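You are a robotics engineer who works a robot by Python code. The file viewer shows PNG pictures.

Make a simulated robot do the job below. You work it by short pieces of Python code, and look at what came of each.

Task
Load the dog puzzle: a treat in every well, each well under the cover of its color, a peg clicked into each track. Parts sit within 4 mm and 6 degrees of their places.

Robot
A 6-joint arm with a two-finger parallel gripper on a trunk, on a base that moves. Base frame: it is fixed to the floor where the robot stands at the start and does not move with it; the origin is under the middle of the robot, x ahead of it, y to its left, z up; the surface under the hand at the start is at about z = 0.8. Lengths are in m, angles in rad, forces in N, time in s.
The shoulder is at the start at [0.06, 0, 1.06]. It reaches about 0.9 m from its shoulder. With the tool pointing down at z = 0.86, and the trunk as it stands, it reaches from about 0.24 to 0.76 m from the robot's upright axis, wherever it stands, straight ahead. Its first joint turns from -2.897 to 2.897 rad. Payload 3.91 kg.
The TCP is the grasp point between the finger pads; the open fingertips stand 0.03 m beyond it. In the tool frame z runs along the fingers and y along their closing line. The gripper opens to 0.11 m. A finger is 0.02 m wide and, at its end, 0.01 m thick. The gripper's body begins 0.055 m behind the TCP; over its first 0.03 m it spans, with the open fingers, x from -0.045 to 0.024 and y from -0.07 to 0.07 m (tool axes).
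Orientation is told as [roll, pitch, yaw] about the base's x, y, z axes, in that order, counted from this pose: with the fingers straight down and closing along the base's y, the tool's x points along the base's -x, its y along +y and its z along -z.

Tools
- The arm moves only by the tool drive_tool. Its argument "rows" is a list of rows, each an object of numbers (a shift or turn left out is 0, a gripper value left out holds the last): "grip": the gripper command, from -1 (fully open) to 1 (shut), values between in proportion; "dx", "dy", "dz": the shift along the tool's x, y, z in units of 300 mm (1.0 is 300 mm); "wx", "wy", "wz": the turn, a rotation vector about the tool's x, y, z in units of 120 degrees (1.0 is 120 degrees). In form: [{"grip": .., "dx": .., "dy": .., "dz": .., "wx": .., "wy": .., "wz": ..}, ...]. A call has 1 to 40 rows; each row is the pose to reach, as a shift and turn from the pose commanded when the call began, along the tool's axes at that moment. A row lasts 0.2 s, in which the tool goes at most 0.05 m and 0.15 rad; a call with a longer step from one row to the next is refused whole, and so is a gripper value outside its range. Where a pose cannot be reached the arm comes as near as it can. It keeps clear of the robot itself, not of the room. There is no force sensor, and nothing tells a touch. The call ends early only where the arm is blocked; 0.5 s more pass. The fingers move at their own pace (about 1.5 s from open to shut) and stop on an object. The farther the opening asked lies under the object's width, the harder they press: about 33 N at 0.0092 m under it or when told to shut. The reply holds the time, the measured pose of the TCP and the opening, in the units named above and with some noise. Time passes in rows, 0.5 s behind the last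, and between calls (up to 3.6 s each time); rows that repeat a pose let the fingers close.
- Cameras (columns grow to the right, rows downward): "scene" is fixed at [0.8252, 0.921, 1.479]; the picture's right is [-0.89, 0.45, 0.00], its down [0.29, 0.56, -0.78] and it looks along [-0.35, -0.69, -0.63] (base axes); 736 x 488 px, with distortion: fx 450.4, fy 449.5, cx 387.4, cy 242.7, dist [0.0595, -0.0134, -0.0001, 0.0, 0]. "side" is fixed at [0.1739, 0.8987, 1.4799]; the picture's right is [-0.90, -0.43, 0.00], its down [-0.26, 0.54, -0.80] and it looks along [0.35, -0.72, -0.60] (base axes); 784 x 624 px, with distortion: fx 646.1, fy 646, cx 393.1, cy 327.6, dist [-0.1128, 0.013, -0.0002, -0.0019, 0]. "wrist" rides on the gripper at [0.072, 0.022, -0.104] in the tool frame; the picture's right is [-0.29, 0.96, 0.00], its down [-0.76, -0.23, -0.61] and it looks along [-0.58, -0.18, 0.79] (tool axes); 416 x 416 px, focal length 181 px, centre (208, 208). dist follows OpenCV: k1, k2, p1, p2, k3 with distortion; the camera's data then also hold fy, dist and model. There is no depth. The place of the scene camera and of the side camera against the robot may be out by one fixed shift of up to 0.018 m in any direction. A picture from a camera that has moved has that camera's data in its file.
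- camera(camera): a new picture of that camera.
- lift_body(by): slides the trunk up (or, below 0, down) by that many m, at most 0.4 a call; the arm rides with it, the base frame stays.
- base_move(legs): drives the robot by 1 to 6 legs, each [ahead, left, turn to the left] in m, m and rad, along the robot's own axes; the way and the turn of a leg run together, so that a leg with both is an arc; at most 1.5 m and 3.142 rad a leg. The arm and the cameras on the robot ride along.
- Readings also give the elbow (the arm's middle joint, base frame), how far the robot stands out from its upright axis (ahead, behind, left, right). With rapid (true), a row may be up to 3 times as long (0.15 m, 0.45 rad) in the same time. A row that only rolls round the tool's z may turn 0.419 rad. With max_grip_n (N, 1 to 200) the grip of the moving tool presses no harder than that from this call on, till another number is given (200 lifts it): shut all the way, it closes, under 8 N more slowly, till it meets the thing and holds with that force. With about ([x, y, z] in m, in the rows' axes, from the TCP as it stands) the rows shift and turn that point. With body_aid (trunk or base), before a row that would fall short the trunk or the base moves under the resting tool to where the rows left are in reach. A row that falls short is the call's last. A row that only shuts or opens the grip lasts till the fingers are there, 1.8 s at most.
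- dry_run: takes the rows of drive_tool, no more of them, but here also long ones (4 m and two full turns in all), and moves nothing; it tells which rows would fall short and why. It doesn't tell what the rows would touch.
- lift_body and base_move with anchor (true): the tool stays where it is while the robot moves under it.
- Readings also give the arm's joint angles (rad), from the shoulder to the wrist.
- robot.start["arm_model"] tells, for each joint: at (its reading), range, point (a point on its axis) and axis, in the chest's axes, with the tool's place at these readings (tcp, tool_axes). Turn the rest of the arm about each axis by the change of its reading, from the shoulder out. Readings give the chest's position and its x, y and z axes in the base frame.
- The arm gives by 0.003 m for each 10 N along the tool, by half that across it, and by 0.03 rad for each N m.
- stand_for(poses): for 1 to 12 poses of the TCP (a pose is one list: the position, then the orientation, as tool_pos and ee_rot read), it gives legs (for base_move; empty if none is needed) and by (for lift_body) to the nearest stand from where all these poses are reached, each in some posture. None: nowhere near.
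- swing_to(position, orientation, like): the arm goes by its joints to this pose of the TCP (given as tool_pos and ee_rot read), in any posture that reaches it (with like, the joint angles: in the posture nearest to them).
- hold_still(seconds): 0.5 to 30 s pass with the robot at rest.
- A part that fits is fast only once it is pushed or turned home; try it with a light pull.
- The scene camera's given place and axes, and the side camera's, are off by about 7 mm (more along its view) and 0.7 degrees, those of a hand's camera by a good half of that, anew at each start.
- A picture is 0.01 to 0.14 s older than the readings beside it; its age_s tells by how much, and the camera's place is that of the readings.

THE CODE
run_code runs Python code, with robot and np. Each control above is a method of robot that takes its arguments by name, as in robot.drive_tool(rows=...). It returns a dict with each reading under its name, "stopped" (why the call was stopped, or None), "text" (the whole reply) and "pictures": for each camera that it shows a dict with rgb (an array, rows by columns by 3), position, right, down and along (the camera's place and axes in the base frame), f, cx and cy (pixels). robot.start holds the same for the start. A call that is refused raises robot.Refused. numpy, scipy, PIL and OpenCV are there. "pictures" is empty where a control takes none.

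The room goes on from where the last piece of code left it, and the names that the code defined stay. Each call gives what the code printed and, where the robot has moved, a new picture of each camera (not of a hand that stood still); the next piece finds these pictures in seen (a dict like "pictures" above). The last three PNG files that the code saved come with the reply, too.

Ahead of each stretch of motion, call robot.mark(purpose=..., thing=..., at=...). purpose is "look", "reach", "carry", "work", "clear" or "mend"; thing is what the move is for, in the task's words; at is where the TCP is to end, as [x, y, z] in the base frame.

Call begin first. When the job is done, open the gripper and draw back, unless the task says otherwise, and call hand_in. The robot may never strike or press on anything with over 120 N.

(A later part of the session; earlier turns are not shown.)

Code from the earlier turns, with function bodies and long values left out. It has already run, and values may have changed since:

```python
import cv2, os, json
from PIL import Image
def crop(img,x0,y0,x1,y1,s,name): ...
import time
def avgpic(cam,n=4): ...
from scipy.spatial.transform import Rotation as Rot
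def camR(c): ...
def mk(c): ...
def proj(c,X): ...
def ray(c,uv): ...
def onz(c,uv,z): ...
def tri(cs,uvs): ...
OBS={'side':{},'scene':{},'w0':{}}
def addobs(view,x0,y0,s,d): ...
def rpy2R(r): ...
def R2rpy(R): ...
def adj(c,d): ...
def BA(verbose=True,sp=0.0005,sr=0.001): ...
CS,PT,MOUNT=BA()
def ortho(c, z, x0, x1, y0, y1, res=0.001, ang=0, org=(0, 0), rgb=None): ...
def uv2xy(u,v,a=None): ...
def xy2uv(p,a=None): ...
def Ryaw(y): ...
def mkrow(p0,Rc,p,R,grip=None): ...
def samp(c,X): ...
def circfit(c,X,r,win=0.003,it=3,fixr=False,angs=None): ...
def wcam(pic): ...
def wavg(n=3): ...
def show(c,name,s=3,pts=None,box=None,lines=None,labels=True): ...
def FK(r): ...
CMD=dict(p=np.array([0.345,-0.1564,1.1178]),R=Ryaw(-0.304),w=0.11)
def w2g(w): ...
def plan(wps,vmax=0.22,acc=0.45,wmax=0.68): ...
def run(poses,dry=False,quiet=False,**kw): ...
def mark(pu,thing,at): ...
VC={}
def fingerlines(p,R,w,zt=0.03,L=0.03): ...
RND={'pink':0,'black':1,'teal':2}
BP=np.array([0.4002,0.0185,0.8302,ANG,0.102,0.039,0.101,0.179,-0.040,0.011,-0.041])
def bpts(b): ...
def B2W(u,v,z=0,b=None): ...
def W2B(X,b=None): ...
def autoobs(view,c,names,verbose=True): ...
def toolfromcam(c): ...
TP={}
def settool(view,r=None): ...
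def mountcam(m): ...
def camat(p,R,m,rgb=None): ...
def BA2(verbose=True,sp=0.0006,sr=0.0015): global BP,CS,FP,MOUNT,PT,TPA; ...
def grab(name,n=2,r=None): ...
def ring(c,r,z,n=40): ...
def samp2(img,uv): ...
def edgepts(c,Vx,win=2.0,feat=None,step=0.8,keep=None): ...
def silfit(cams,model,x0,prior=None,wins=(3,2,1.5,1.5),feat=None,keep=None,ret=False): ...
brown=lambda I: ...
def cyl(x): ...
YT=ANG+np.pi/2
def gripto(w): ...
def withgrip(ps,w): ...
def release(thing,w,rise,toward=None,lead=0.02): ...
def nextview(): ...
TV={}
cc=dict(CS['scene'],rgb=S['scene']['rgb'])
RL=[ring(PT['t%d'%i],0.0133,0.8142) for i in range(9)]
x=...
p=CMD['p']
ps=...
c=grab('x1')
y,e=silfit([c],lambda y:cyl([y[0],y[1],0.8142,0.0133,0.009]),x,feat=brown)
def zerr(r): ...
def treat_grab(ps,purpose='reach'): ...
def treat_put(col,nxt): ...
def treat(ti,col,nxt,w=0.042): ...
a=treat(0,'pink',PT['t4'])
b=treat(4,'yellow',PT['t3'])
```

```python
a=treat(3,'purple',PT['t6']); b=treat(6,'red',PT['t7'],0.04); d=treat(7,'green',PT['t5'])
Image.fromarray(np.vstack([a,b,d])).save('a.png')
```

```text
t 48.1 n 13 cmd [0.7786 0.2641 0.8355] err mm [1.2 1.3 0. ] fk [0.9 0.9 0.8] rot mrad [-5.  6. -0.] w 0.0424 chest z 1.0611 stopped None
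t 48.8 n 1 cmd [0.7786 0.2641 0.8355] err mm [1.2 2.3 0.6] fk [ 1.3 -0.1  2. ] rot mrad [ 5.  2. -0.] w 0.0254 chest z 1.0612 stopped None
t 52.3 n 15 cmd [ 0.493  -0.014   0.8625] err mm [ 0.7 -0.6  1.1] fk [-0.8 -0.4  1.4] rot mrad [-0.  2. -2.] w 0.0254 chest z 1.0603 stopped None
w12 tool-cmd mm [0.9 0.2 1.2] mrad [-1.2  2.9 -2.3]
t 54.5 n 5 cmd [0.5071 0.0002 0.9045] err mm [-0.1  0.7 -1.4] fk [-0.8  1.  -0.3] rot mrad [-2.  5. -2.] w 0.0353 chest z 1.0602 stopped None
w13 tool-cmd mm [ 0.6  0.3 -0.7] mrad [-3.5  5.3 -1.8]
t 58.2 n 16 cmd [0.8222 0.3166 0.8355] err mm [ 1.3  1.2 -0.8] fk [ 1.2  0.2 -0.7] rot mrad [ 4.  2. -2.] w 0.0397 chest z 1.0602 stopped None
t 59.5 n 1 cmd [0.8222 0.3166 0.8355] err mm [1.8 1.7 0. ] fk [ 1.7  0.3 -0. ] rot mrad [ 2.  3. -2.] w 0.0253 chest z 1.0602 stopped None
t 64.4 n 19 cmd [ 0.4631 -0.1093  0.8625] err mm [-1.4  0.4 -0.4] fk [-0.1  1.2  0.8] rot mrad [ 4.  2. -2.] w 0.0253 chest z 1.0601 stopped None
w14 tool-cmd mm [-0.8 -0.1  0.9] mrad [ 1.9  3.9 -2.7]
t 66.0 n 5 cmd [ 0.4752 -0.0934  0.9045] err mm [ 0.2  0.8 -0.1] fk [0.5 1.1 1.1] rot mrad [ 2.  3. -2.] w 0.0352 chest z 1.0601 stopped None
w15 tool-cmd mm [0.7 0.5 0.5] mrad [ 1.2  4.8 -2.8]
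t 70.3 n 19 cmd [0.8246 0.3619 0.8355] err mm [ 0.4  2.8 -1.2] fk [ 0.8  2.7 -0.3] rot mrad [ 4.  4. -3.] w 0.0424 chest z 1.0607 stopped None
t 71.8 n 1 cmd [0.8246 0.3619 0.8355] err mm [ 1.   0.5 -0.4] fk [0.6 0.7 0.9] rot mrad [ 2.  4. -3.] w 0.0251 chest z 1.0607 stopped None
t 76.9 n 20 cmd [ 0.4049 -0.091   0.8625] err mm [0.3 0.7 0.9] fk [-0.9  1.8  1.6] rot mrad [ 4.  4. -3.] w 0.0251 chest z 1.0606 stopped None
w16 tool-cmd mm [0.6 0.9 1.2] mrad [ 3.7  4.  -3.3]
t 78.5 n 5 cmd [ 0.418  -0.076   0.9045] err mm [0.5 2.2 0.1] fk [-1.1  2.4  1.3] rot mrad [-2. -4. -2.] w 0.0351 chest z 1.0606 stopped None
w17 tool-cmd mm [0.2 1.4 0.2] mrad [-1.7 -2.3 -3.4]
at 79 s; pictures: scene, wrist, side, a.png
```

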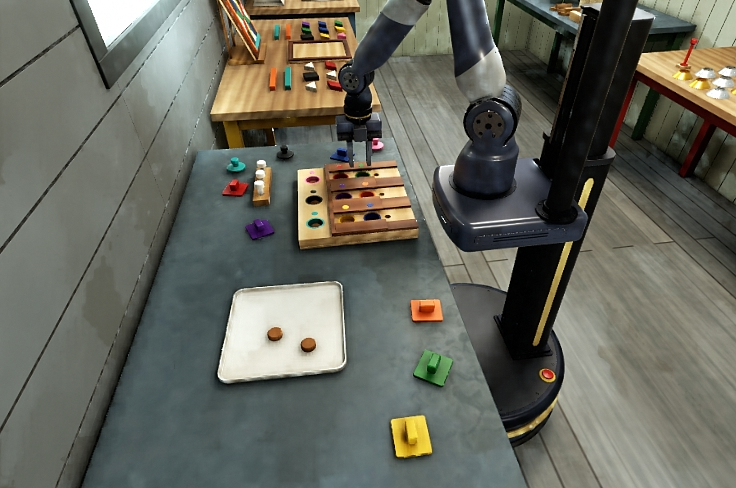

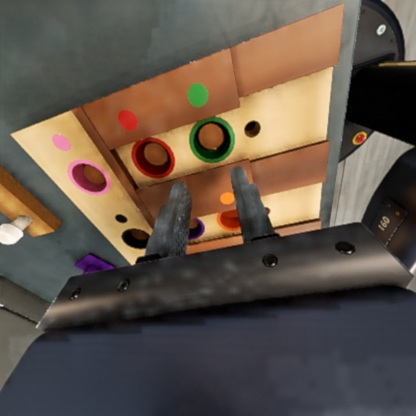

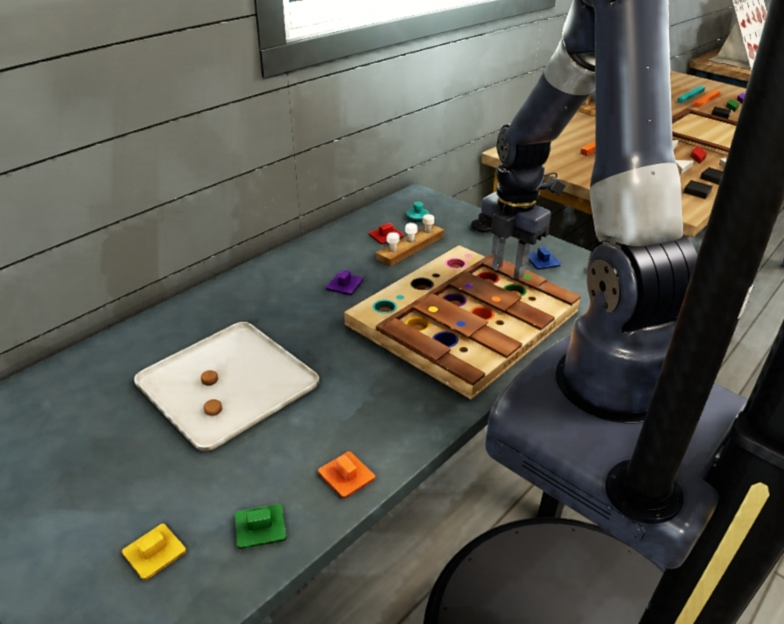

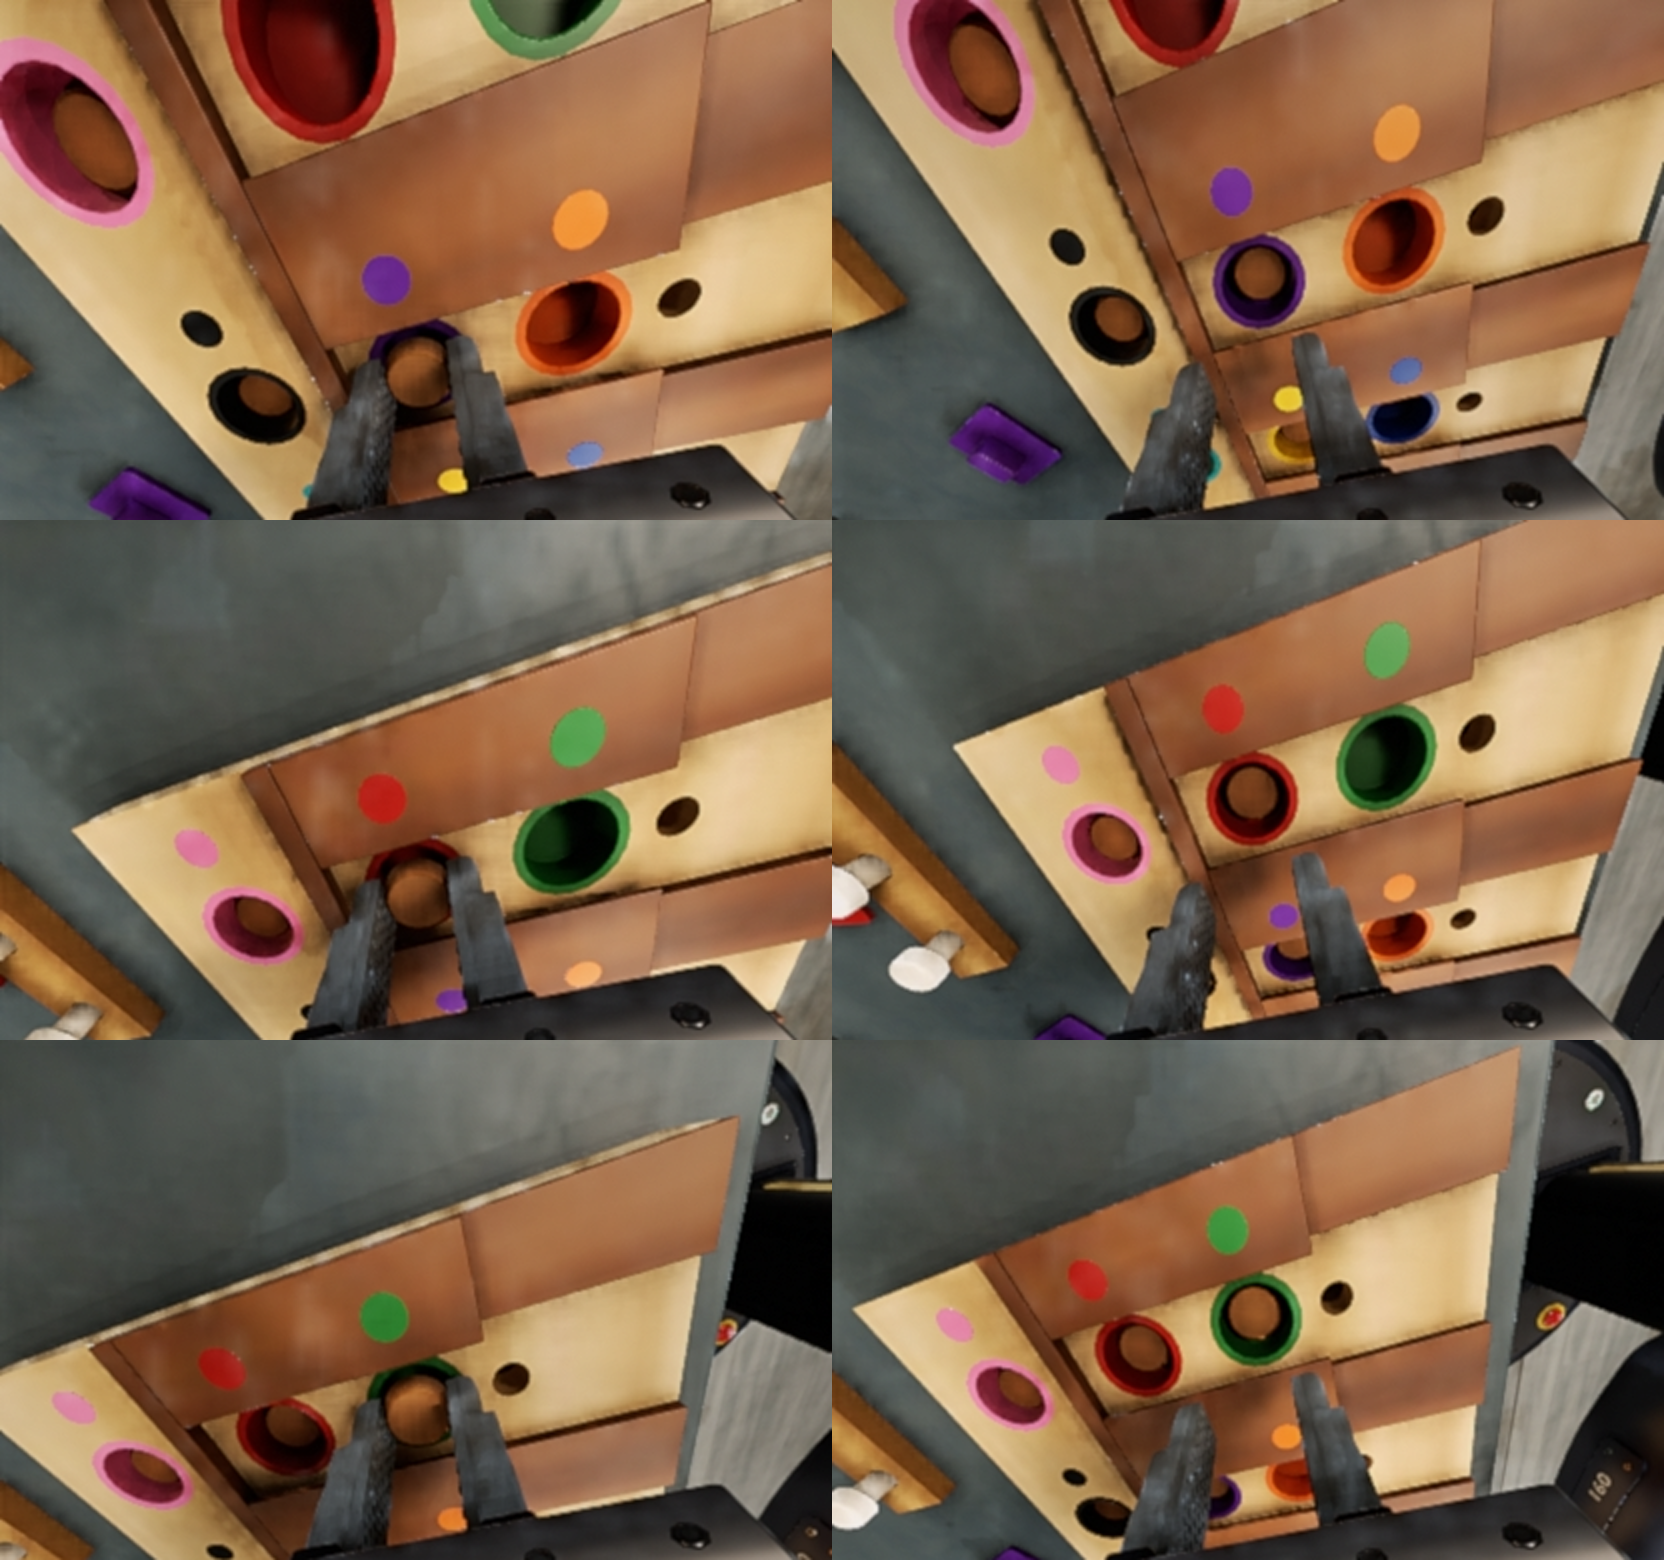

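```python
a=treat(5,'orange',PT['t8']); b=treat(8,'blue',(0.643,0.616))
Image.fromarray(np.vstack([a,b])).save('a.png')
```

```text
t 83.1 n 18 cmd [0.7718 0.3289 0.8355] err mm [ 1.7 -0.3  0.8] fk [-0.2 -1.6  1.2] rot mrad [-2. -2.  5.] w 0.042 chest z 1.0608 stopped None
t 84.1 n 1 cmd [0.7718 0.3289 0.8355] err mm [ 1.5 -0.6  0.3] fk [ 0.6 -1.4  2. ] rot mrad [-3.  1.  5.] w 0.025 chest z 1.0608 stopped None
t 88.5 n 17 cmd [0.4348 0.0043 0.8625] err mm [ 0.2  0.1 -0.2] fk [0.6 0.5 0.2] rot mrad [-3.  1.  5.] w 0.025 chest z 1.0592 stopped None
w18 tool-cmd mm [0.4 0.3 1. ] mrad [-1.9  0.1  4.4]
t 90.1 n 5 cmd [0.447  0.0202 0.9045] err mm [1.  0.6 1.4] fk [0.8 1.3 0.2] rot mrad [-3.  1.  5.] w 0.0348 chest z 1.0592 stopped None
w19 tool-cmd mm [0.9 0.1 1.9] mrad [-3.   1.3  3.8]
t 94.2 n 16 cmd [0.7244 0.3806 0.8355] err mm [0.8 0.5 1.2] fk [ 0.   2.5 -1.9] rot mrad [2. 0. 2.] w 0.042 chest z 1.0584 stopped None
t 95.0 n 1 cmd [0.7244 0.3806 0.8355] err mm [0.4 0.7 1.2] fk [ 0.4  2.3 -0.8] rot mrad [3. 2. 2.] w 0.0251 chest z 1.0584 stopped None
t 98.4 n 15 cmd [0.4648 0.0996 0.8625] err mm [ 1.2  0.6 -0.6] fk [1.4 1.5 1.7] rot mrad [2. 0. 2.] w 0.0251 chest z 1.0609 stopped None
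w20 tool-cmd mm [0.6 0.7 0.5] mrad [5.2 1.6 2.7]
t 100.7 n 5 cmd [0.4713 0.1185 0.9045] err mm [0.3 0.4 0.5] fk [1.4 2.1 1. ] rot mrad [3. 2. 2.] w 0.0351 chest z 1.0609 stopped None
w21 tool-cmd mm [0.5 0.2 0.4] mrad [2.4 3.  2.3]
at 101 s; pictures: scene, wrist, side, a.png
```

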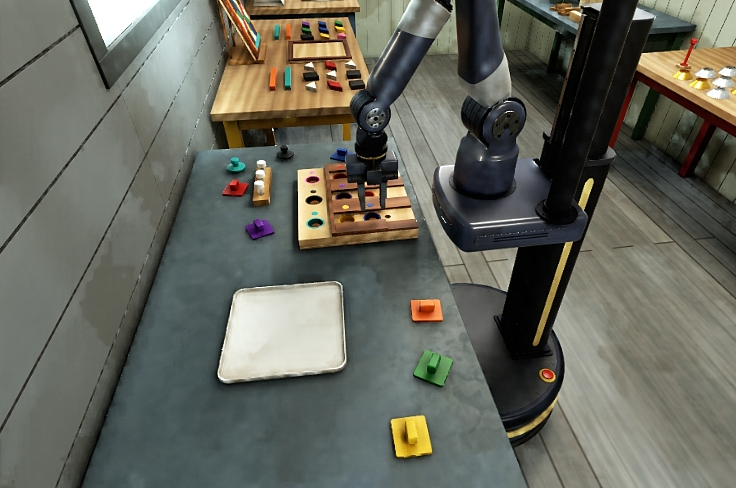

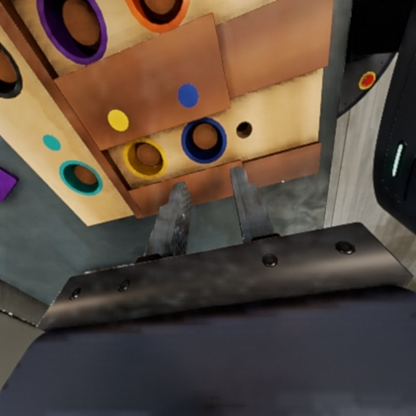

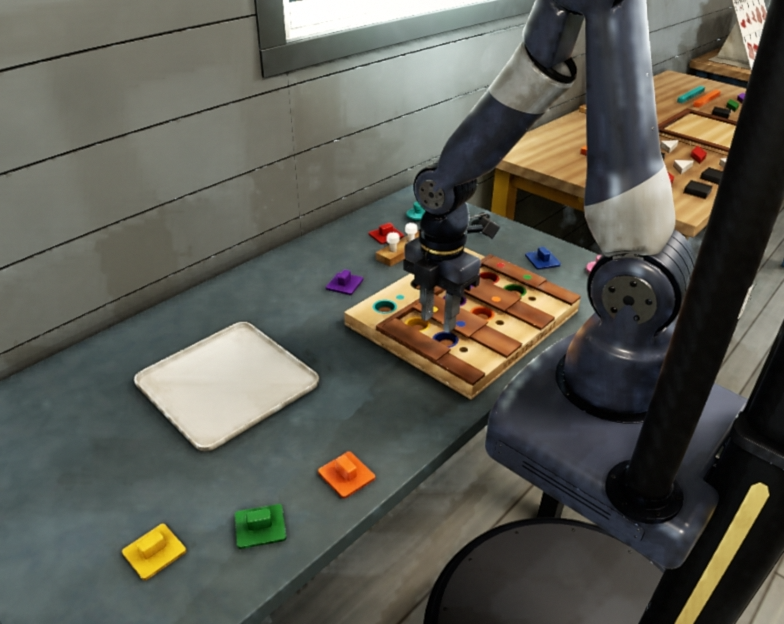

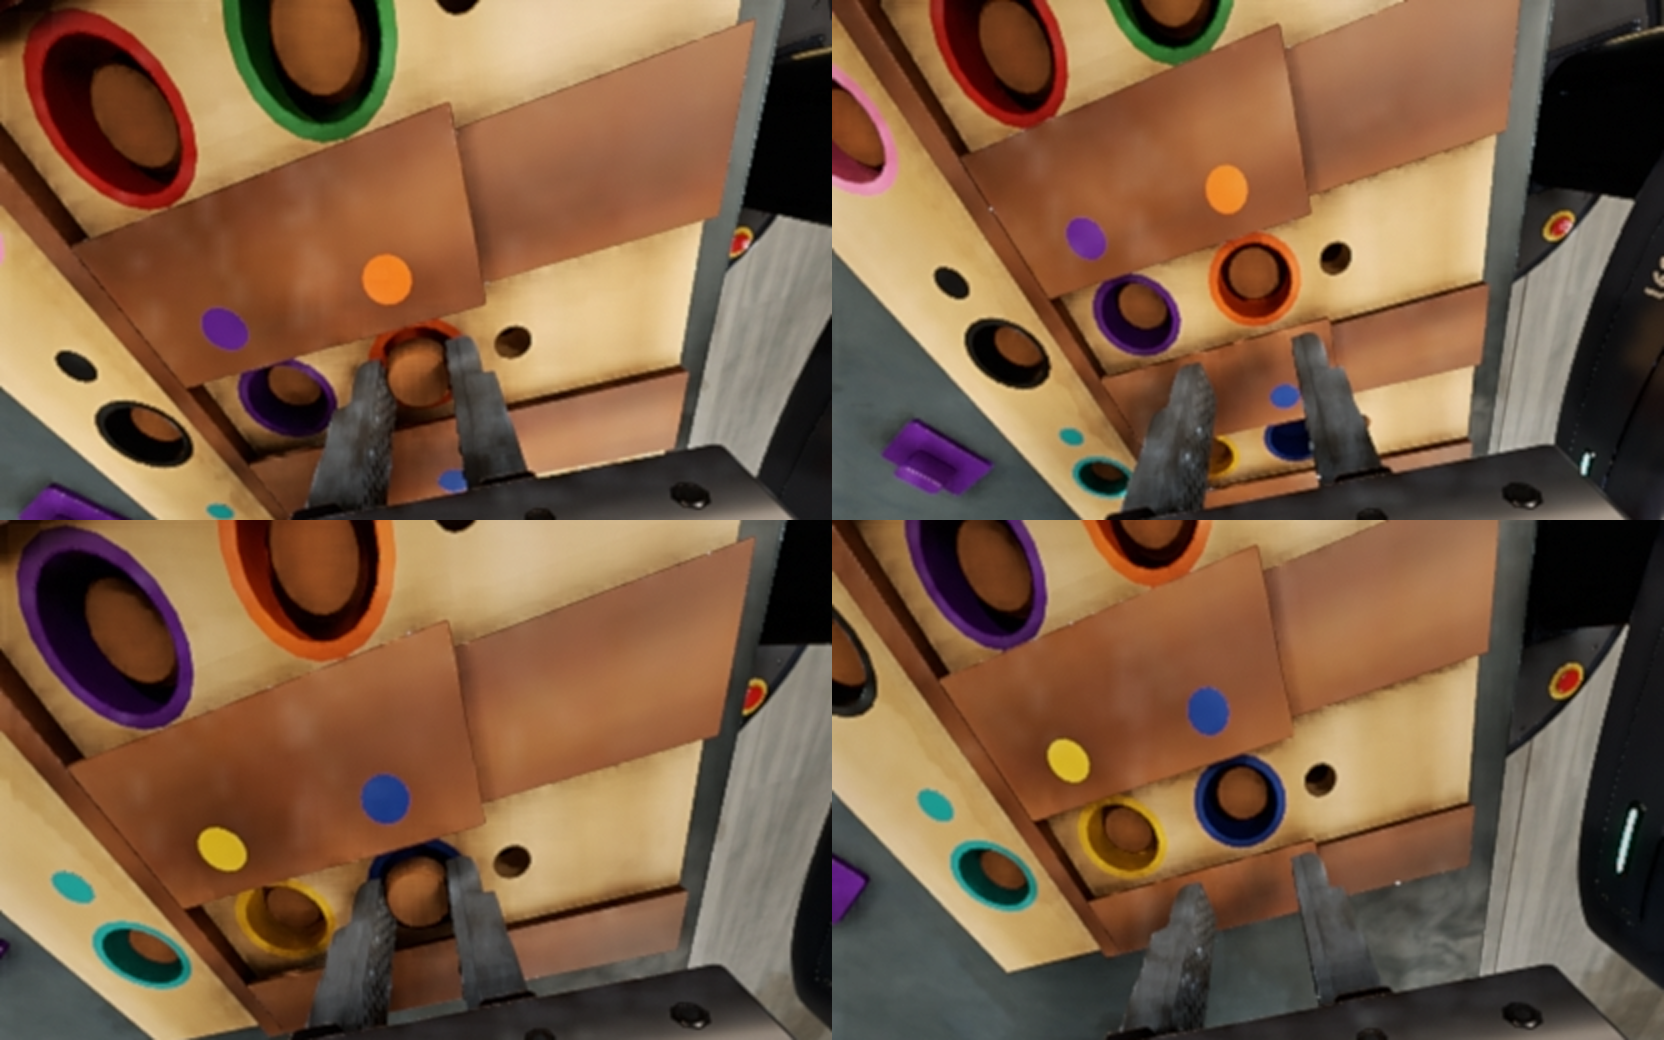

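```python
def gripmask(w,extra=None):
    m=np.zeros((416,416),np.uint8); mc=mountcam(MOUNT)
    cv2.fillPoly(m,[np.array([[0,340],[36,326],[68,274],[358,219],[416,272],[416,416],[0,416]])],1)
    for sg in (1,-1):
        for (z0,z1,t) in [(0.03,0.008,0.011),(0.011,-0.05,0.018)]:
            Vx=np.array([[x,sg*(w/2+y),z] for x in (-0.0105,0.0105) for y in (0,t) for z in (z0,z1)])
            cv2.fillConvexPoly(m,cv2.convexHull((proj(mc,Vx)-0.5).round().astype(np.int32)),1)
    return cv2.dilate(m,np.ones((5,5),np.uint8))
def visible(c,X,r,m):
    Q=ring(X,r,X[2],24)
    if (((Q-c['p'])@c['R'][:,2])<0.02).any(): return False
    q=proj(c,Q)
    if (q<2).any() or (q>414).any(): return False
    return not m[q[:,1].astype(int),q[:,0].astype(int)].any()
def autoall(v,w,skip=(),verbose=False,wells=True):
    c=CS[v]; m=gripmask(w); B=bpts(BP)
    ns=[n for n in B if n not in skip and (n[0] in 'dh' or (wells and n[2:] in RND)) and visible(c,B[n],0.024 if n[0]=='w' else 0.010,m)]
    OBS[v]={}; autoobs(v,c,ns,verbose); return list(OBS[v])
for k in range(4,22):
    v='w%d'%k; print(v,autoall(v,0.026 if k%2==0 else 0.035))
t0=time.time(); BA2(False); print(time.time()-t0)
for k in range(2,22):
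    v='w%d'%k; p,R=TPA[v]
    print(v,'true-read',((p-TP[v][0])*1e3).round(1),(Rot.from_matrix(R@TP[v][1].T).as_rotvec()*1e3).round(1),'true-cmd',((p-VC[v]['p'])*1e3).round(1),(Rot.from_matrix(R@VC[v]['R'].T).as_rotvec()*1e3).round(1),'res',np.max([np.linalg.norm(proj(CS[v],PT[n])-OBS[v][n]) for n in OBS[v]]).round(2))
```

```text
w4 ['d_yellow', 'd_teal']
w5 ['d_yellow', 'w_teal', 'd_teal']
w6 ['d_purple', 'd_blue', 'd_black']
w7 ['h2', 'd_purple', 'd_yellow', 'd_blue', 'w_black', 'd_black']
w8 ['d_red', 'd_orange', 'd_pink']
w9 ['h1', 'd_red', 'd_green', 'd_purple', 'd_orange', 'w_pink', 'd_pink', 'd_black']
w10 ['h2', 'd_yellow', 'd_blue', 'w_teal', 'd_teal']
w11 ['h2', 'd_yellow', 'd_blue', 'w_teal', 'd_teal']
w12 ['h1', 'd_purple', 'd_orange', 'w_black', 'd_black']
w13 ['h1', 'h2', 'd_purple', 'd_orange', 'd_blue', 'w_black', 'd_black']
w14 ['h0', 'd_red', 'd_green', 'w_pink', 'd_pink']
w15 ['h0', 'h1', 'd_red', 'd_green', 'd_orange', 'w_pink', 'd_pink']
w16 ['d_red', 'd_green', 'w_pink', 'd_pink', 'd_black']
w17 ['h0', 'd_red', 'd_green', 'w_pink', 'd_pink', 'd_black']
w18 ['d_purple', 'd_orange', 'w_black', 'd_black', 'd_teal']
w19 ['h1', 'd_purple', 'd_orange', 'w_black', 'd_black', 'd_teal']
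w20 ['d_yellow', 'd_blue', 'w_teal', 'd_teal']
w21 ['h2', 'd_yellow', 'd_blue', 'w_teal', 'd_teal']
mount [-0.0015 -0.0042  0.005  -0.0062 -0.0006 -0.0034] [0.0002 0.0002 0.0004 0.0008 0.0009 0.0009] cam in tool [ 0.0727  0.0206 -0.0974]
board [ 0.3991  0.0159  0.8298 -0.3053  0.0999  0.0379  0.0989  0.1753 -0.0399  0.0109 -0.04  ] 
 sd [0.0002 0.0002 0.0004 0.0011 0.0001 0.0001 0.0001 0.0002 0.0001 0.0001 0.0001] finger [0.0095 0.001  0.0076]
5.692887306213379
w2 true-read [ 0.5 -0.8  0.3] [-0.6  0.2  0.2] true-cmd [1.6 0.9 0. ] [-3.3 -2.5 -0. ] res 0.15
w3 true-read [-0.2 -0.1 -0.4] [-0.1  0.4 -0.2] true-cmd [0.5 0.4 0.9] [1.3 3.4 1.9] res 0.11
w4 true-read [ 0.2  0.3 -0.3] [ 0.1 -0.2  0. ] true-cmd [-0.3  0.4  0.6] [0.7 1.4 0.5] res 0.03
w5 true-read [-0.2 -0.2 -0.4] [-0.  -0.  -0.1] true-cmd [0.4 0.1 1.2] [-0.8  2.   1.6] res 0.04
w6 true-read [ 0.2  0.1 -0.6] [-0.2 -0.3 -0.3] true-cmd [0.3 0.2 0.1] [-0.1  6.1  1.4] res 0.03
w7 true-read [-1.   0.5  0.2] [-0.2  0.2  1.1] true-cmd [1.2 0.6 0.6] [-4.1  0.4  1.5] res 0.07
w8 true-read [ 0.1 -0.1  0. ] [-0.5 -0.  -0.3] true-cmd [0.4 0.5 0.4] [3.1 3.2 1.2] res 0.08
w9 true-read [-0.6  1.1  0.2] [-0.2  0.2 -1.2] true-cmd [0.6 0.2 0.7] [1.9 4.7 1.2] res 0.18
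w10 true-read [ 0.6 -0.1  0.2] [-0.4 -0.4 -0.3] true-cmd [0.9 0.1 0.9] [-0.8  5.  -0.5] res 0.04
w11 true-read [ 0.6  0.3 -0.1] [ 0.1 -0.1 -0.4] true-cmd [0.5 0.5 1.6] [-1.7  5.2 -0.8] res 0.04
w12 true-read [-0.4 -0.7  0.1] [0.5 0.5 1. ] true-cmd [ 0.5 -0.4  1.2] [-0.7  3.4 -1.3] res 0.09
w13 true-read [0.1 0.2 0.2] [1.2 0.  1.1] true-cmd [ 0.7  0.5 -0.5] [-2.3  5.3 -0.7] res 0.09
w14 true-read [ 0.6  0.8 -0.3] [ 0.4 -0.3  0.2] true-cmd [-0.2  0.8  0.6] [ 2.3  3.6 -2.5] res 0.09
w15 true-read [-0.3  0.5  0.5] [-0.  -0.1  0.6] true-cmd [0.4 1.  0.9] [ 1.1  4.8 -2.2] res 0.09
w16 true-read [-0.1 -0.3  0. ] [-0.6  0.6 -0.3] true-cmd [0.5 0.6 1.3] [ 3.1  4.6 -3.6] res 0.09
w17 true-read [-0.  -0.5  0.8] [-0.4 -0.5  0.4] true-cmd [0.2 0.9 1. ] [-2.1 -2.8 -3. ] res 0.13
w18 true-read [ 0.1 -0.6  0. ] [ 0.2 -0.1 -0.5] true-cmd [ 0.5 -0.3  1. ] [-1.6  0.   3.9] res 0.05
w19 true-read [ 0.   0.5 -0.7] [0.4 0.1 0.3] true-cmd [0.9 0.6 1.1] [-2.5  1.5  4. ] res 0.06
w20 true-read [-0.  -0.6  0.1] [-0.2  0.2 -0.4] true-cmd [0.6 0.1 0.6] [4.9 1.9 2.2] res 0.06
w21 true-read [ 0.3  0.4 -0.2] [-0.  -0.3  0.3] true-cmd [0.8 0.6 0.2] [2.4 2.7 2.7] res 0.09
at 101 s; pictures: none, as the robot has not moved
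```

```python
ANG=BP[3]; YT=ANG+np.pi/2
CMD['p']=CMD['p']+np.array([0.0005,0.0004,0.0008])
def bortho(c,z,u0,u1,v0,v1,res=0.0002,grid=True):
    o=ortho(c,BP[2]+z,u0,u1,v0,v1,res,BP[3],BP[:2]).copy()
    if grid:
        for u in np.arange(np.ceil(u0*100),u1*100): 
            y=int((u1-u/100)/res); cv2.line(o,(0,y),(12,y),(0,255,255),1); cv2.putText(o,'%d'%(u*10),(14,y+4),0,0.4,(0,255,255),1)
        for v in np.arange(np.ceil(v0*100),v1*100):
            x=int((v1-v/100)/res); cv2.line(o,(x,0),(x,12),(0,255,255),1); cv2.putText(o,'%d'%(v*10),(x-12,24),0,0.4,(0,255,255),1)
    return o
Image.fromarray(np.hstack([bortho(CS[v],0,-0.08,0.15,-0.05,0.05) for v in ['w2','w19','w13']])).save('a.png')
Image.fromarray(np.hstack([bortho(CS[v],0.0109,-0.08,0.15,-0.05,0.05) for v in ['w2','w19','w13']])).save('b.png')
for v in ['w2','w19','w13','w18']: print(v,W2B(CS[v]['p']))
```

```text
w2 [-0.0273 -0.0573  0.2575]
w19 [ 0.0249 -0.0532  0.1735]
w13 [ 0.0881 -0.0541  0.1721]
w18 [ 0.0178 -0.0731  0.1313]
at 101 s; pictures: a.png, b.png
```

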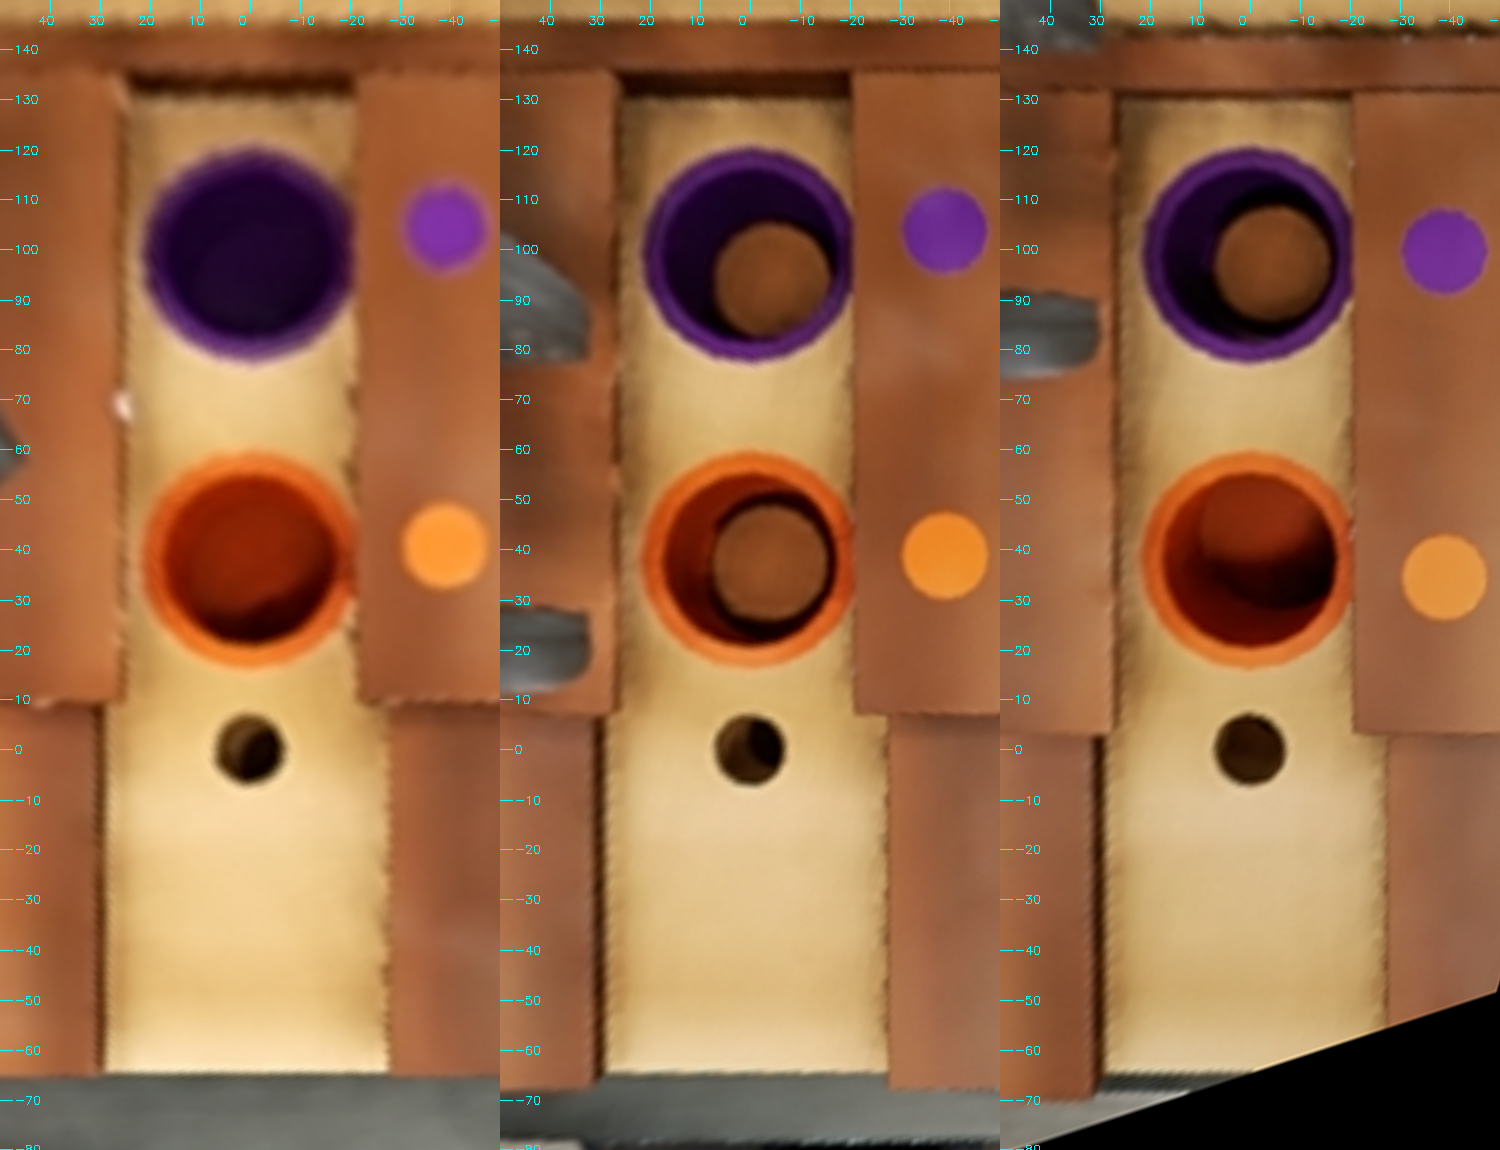

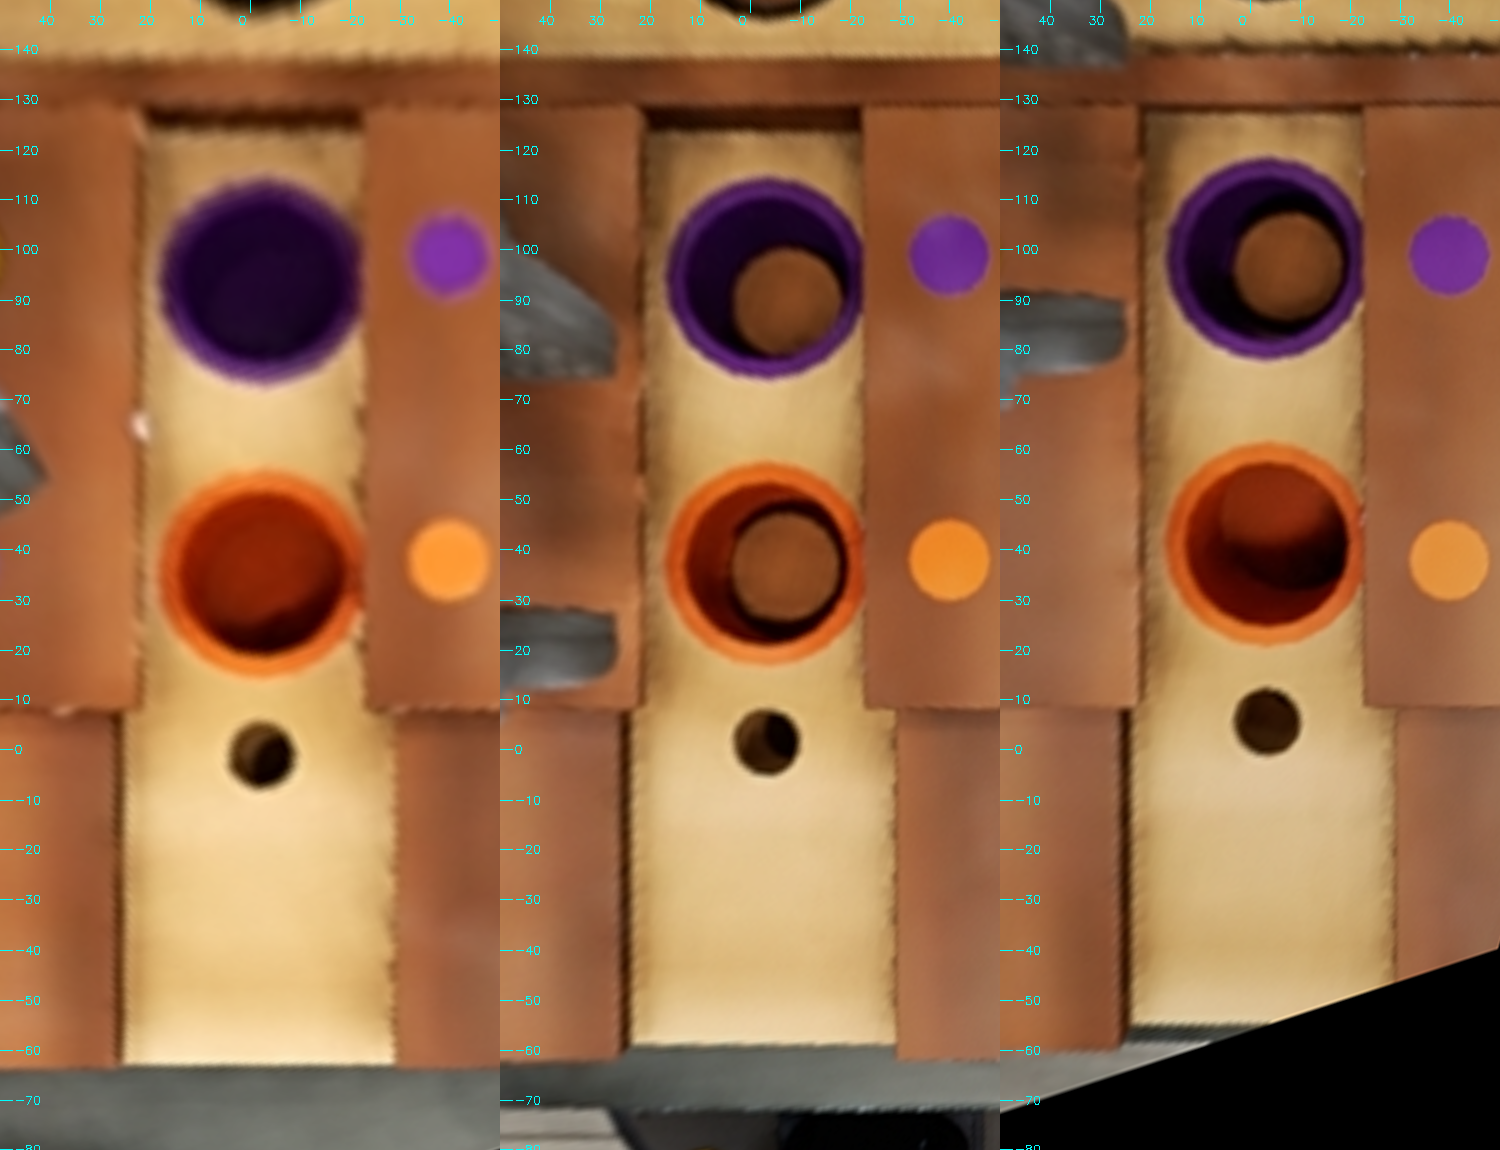

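```python
ZT=0.7998
def rbox(x,y,a,L,W,z0,z1,rc=0.002,n=4):
    pts=[]
    for k,(sx,sy) in enumerate([(1,1),(-1,1),(-1,-1),(1,-1)]):
        for t in np.linspace(0,np.pi/2,n)+k*np.pi/2:
            pts.append([sx*(L/2-rc)+rc*np.cos(t),sy*(W/2-rc)+rc*np.sin(t)])
    pts=np.array(pts); c,s=np.cos(a),np.sin(a); q=pts@np.array([[c,s],[-s,c]])+[x,y]
    return np.vstack([np.c_[q,np.full(len(q),z0)],np.c_[q,np.full(len(q),z1)]])
def boxlines(Vx):
    n=len(Vx)//2; return [np.vstack([Vx[:n],Vx[:1]]),np.vstack([Vx[n:],Vx[n:n+1]])]
SL0={'yellow':(0.640,0.612,np.radians(80)),'green':(0.545,0.522,np.radians(38)),'orange':(0.487,0.398,np.radians(-22)),'purple':(0.717,-0.015,np.radians(92)),'red':(0.732,-0.22,np.radians(-30)),'blue':(0.393,-0.265,np.radians(-40))}
tiles=[]
for n,(x,y,a) in SL0.items():
    row=[]
    for v in ['side','scene']+{'purple':['w5'],'red':['w9'],'blue':['w2']}.get(n,['side']):
        row.append(ortho(CS[v],ZT+0.005,x-0.055,x+0.055,y-0.055,y+0.055,0.0003)[:366,:366])
    tiles.append(np.hstack(row))
Image.fromarray(np.vstack(tiles[:3])).save('a.png'); Image.fromarray(np.vstack(tiles[3:])).save('b.png')
```

```text
at 101 s; pictures: a.png, b.png
```

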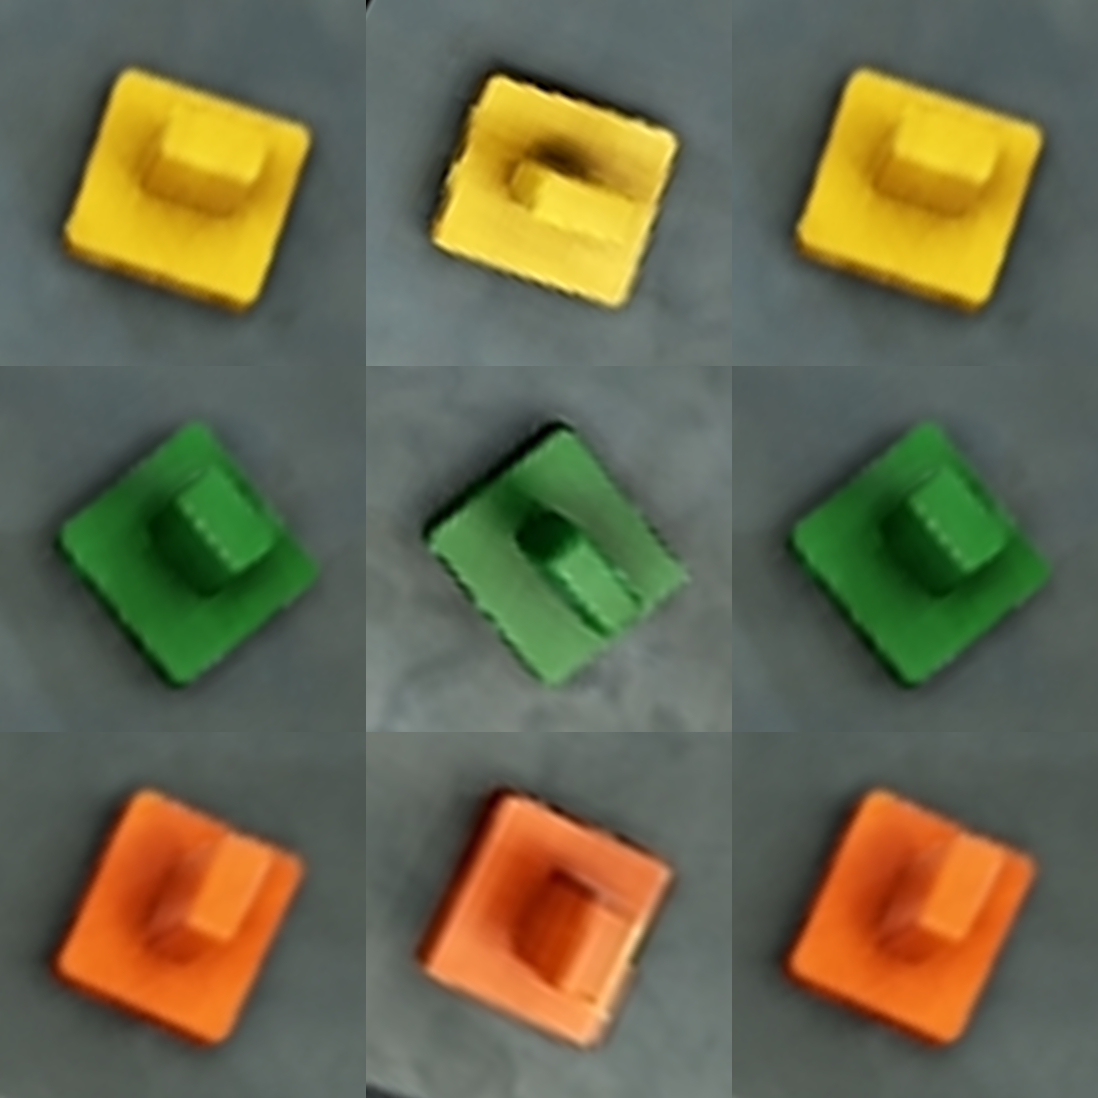

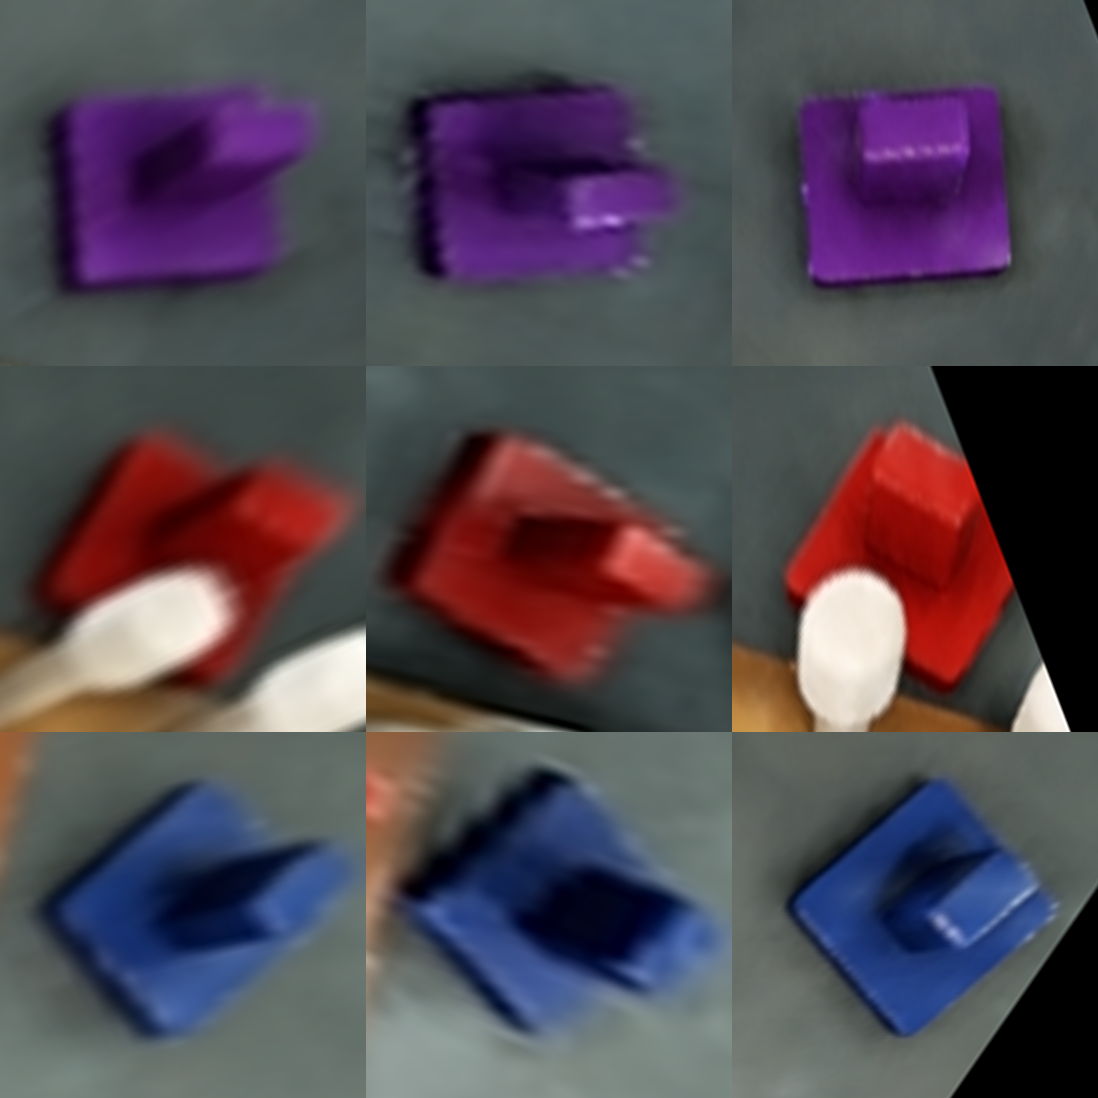

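```python
SD=dict(L=0.060,W=0.054,T=0.005,kl=0.030,kw=0.014,kh=0.027)
def slider(x,y,a,z=ZT,d=None):
    d=d or SD
    return [rbox(x,y,a,d['L'],d['W'],z,z+d['T'],0.003),rbox(x,y,a,d['kl'],d['kw'],z+d['T'],z+d['kh'],0.002)]
def inhull(c,Vx,m,margin=1.5):
    h=cv2.convexHull(proj(c,Vx).astype(np.float32))
    return np.array([cv2.pointPolygonTest(h,(float(a),float(b)),True)>-margin for a,b in m],bool)
def mkkeep(model,masks=None):
    def keep(c,k,m,n,x):
        parts=model(x); ok=np.ones(len(m),bool)
        for j,Vx in enumerate(parts):
            if j!=k: ok&=~inhull(c,Vx,m,1.0)
        H,Wd=c['rgb'].shape[:2]
        ok&=(m[:,0]>2)&(m[:,0]<Wd-2)&(m[:,1]>2)&(m[:,1]<H-2)
        mk_=c.get('mask')
        if mk_ is not None: ok&=mk_[np.clip(m[:,1].astype(int),0,H-1),np.clip(m[:,0].astype(int),0,Wd-1)]==0
        return ok
    return keep
SL0={'yellow':(0.638,0.610,np.radians(73)),'green':(0.543,0.520,np.radians(39)),'orange':(0.486,0.399,np.radians(-25)),'purple':(0.717,-0.012,np.radians(93)),'red':(0.730,-0.218,np.radians(60)),'blue':(0.395,-0.267,np.radians(-48))}
for k in range(4,22): CS['w%d'%k]['mask']=gripmask(0.026 if k%2==0 else 0.035)
VW={'purple':['w4','w5','w7','w11','w13','w19'],'blue':['w0','w1','w2'],'yellow':['side','scene'],'green':['side','scene'],'orange':['side','scene','w3']}
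def full(x): return slider(x[0],x[1],x[2],x[9],dict(L=x[3],W=x[4],T=x[5],kl=x[6],kw=x[7],kh=x[8]))
tiles=[]
for n,vs in VW.items():
    x,e=silfit([CS[v] for v in vs],full,[*SL0[n],*SD.values(),ZT],prior=[1,1,1,.01,.01,.002,.002,.001,.005,.003],keep=mkkeep(full))
    print(n,x[:2],np.degrees(x[2]).round(1),(x[3:]*1e3).round(1),e); SL0[n]=tuple(x[:3])
    for v in vs[:3]:
        q=proj(CS[v],[x[0],x[1],0.81]).astype(int); h=45 if v[0]=='w' and v not in('w0','w1') else 36; H,Wd=CS[v]['rgb'].shape[:2]
        x0=int(np.clip(q[0]-h,0,Wd-2*h)); y0=int(np.clip(q[1]-h,0,H-2*h))
        tiles.append(show(CS[v],None,360//(2*h),None,(x0,y0,x0+2*h,y0+2*h),sum([boxlines(b) for b in full(x)],[])))
tiles=tiles[:12]
Image.fromarray(np.vstack([np.hstack(tiles[i:i+4]) for i in (0,4,8)])).save('a.png')
```

```text
purple [ 0.7166 -0.0118] 94.3 [ 59.6  53.4   1.4  28.2  15.3  20.5 804. ] [0.12, 0.13, 0.16, 0.08, 0.11, 0.1]
blue [ 0.3951 -0.267 ] -49.2 [ 60.5  54.5  -0.3  29.8  14.   20.3 805.4] [0.2, 0.12, 0.09]
yellow [0.6384 0.6111] 71.6 [ 60.1  54.3   1.5  30.   14.   27.  805.3] [0.08, 0.19]
green [0.5433 0.5208] 39.1 [ 59.7  53.7   0.9  30.   14.   27.  805.2] [0.1, 0.26]
orange [0.4873 0.3987] -24.1 [ 56.9  52.2   6.3  30.   14.   27.  801.1] [0.09, 0.88, 0.15]
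at 101 s; pictures: a.png
```

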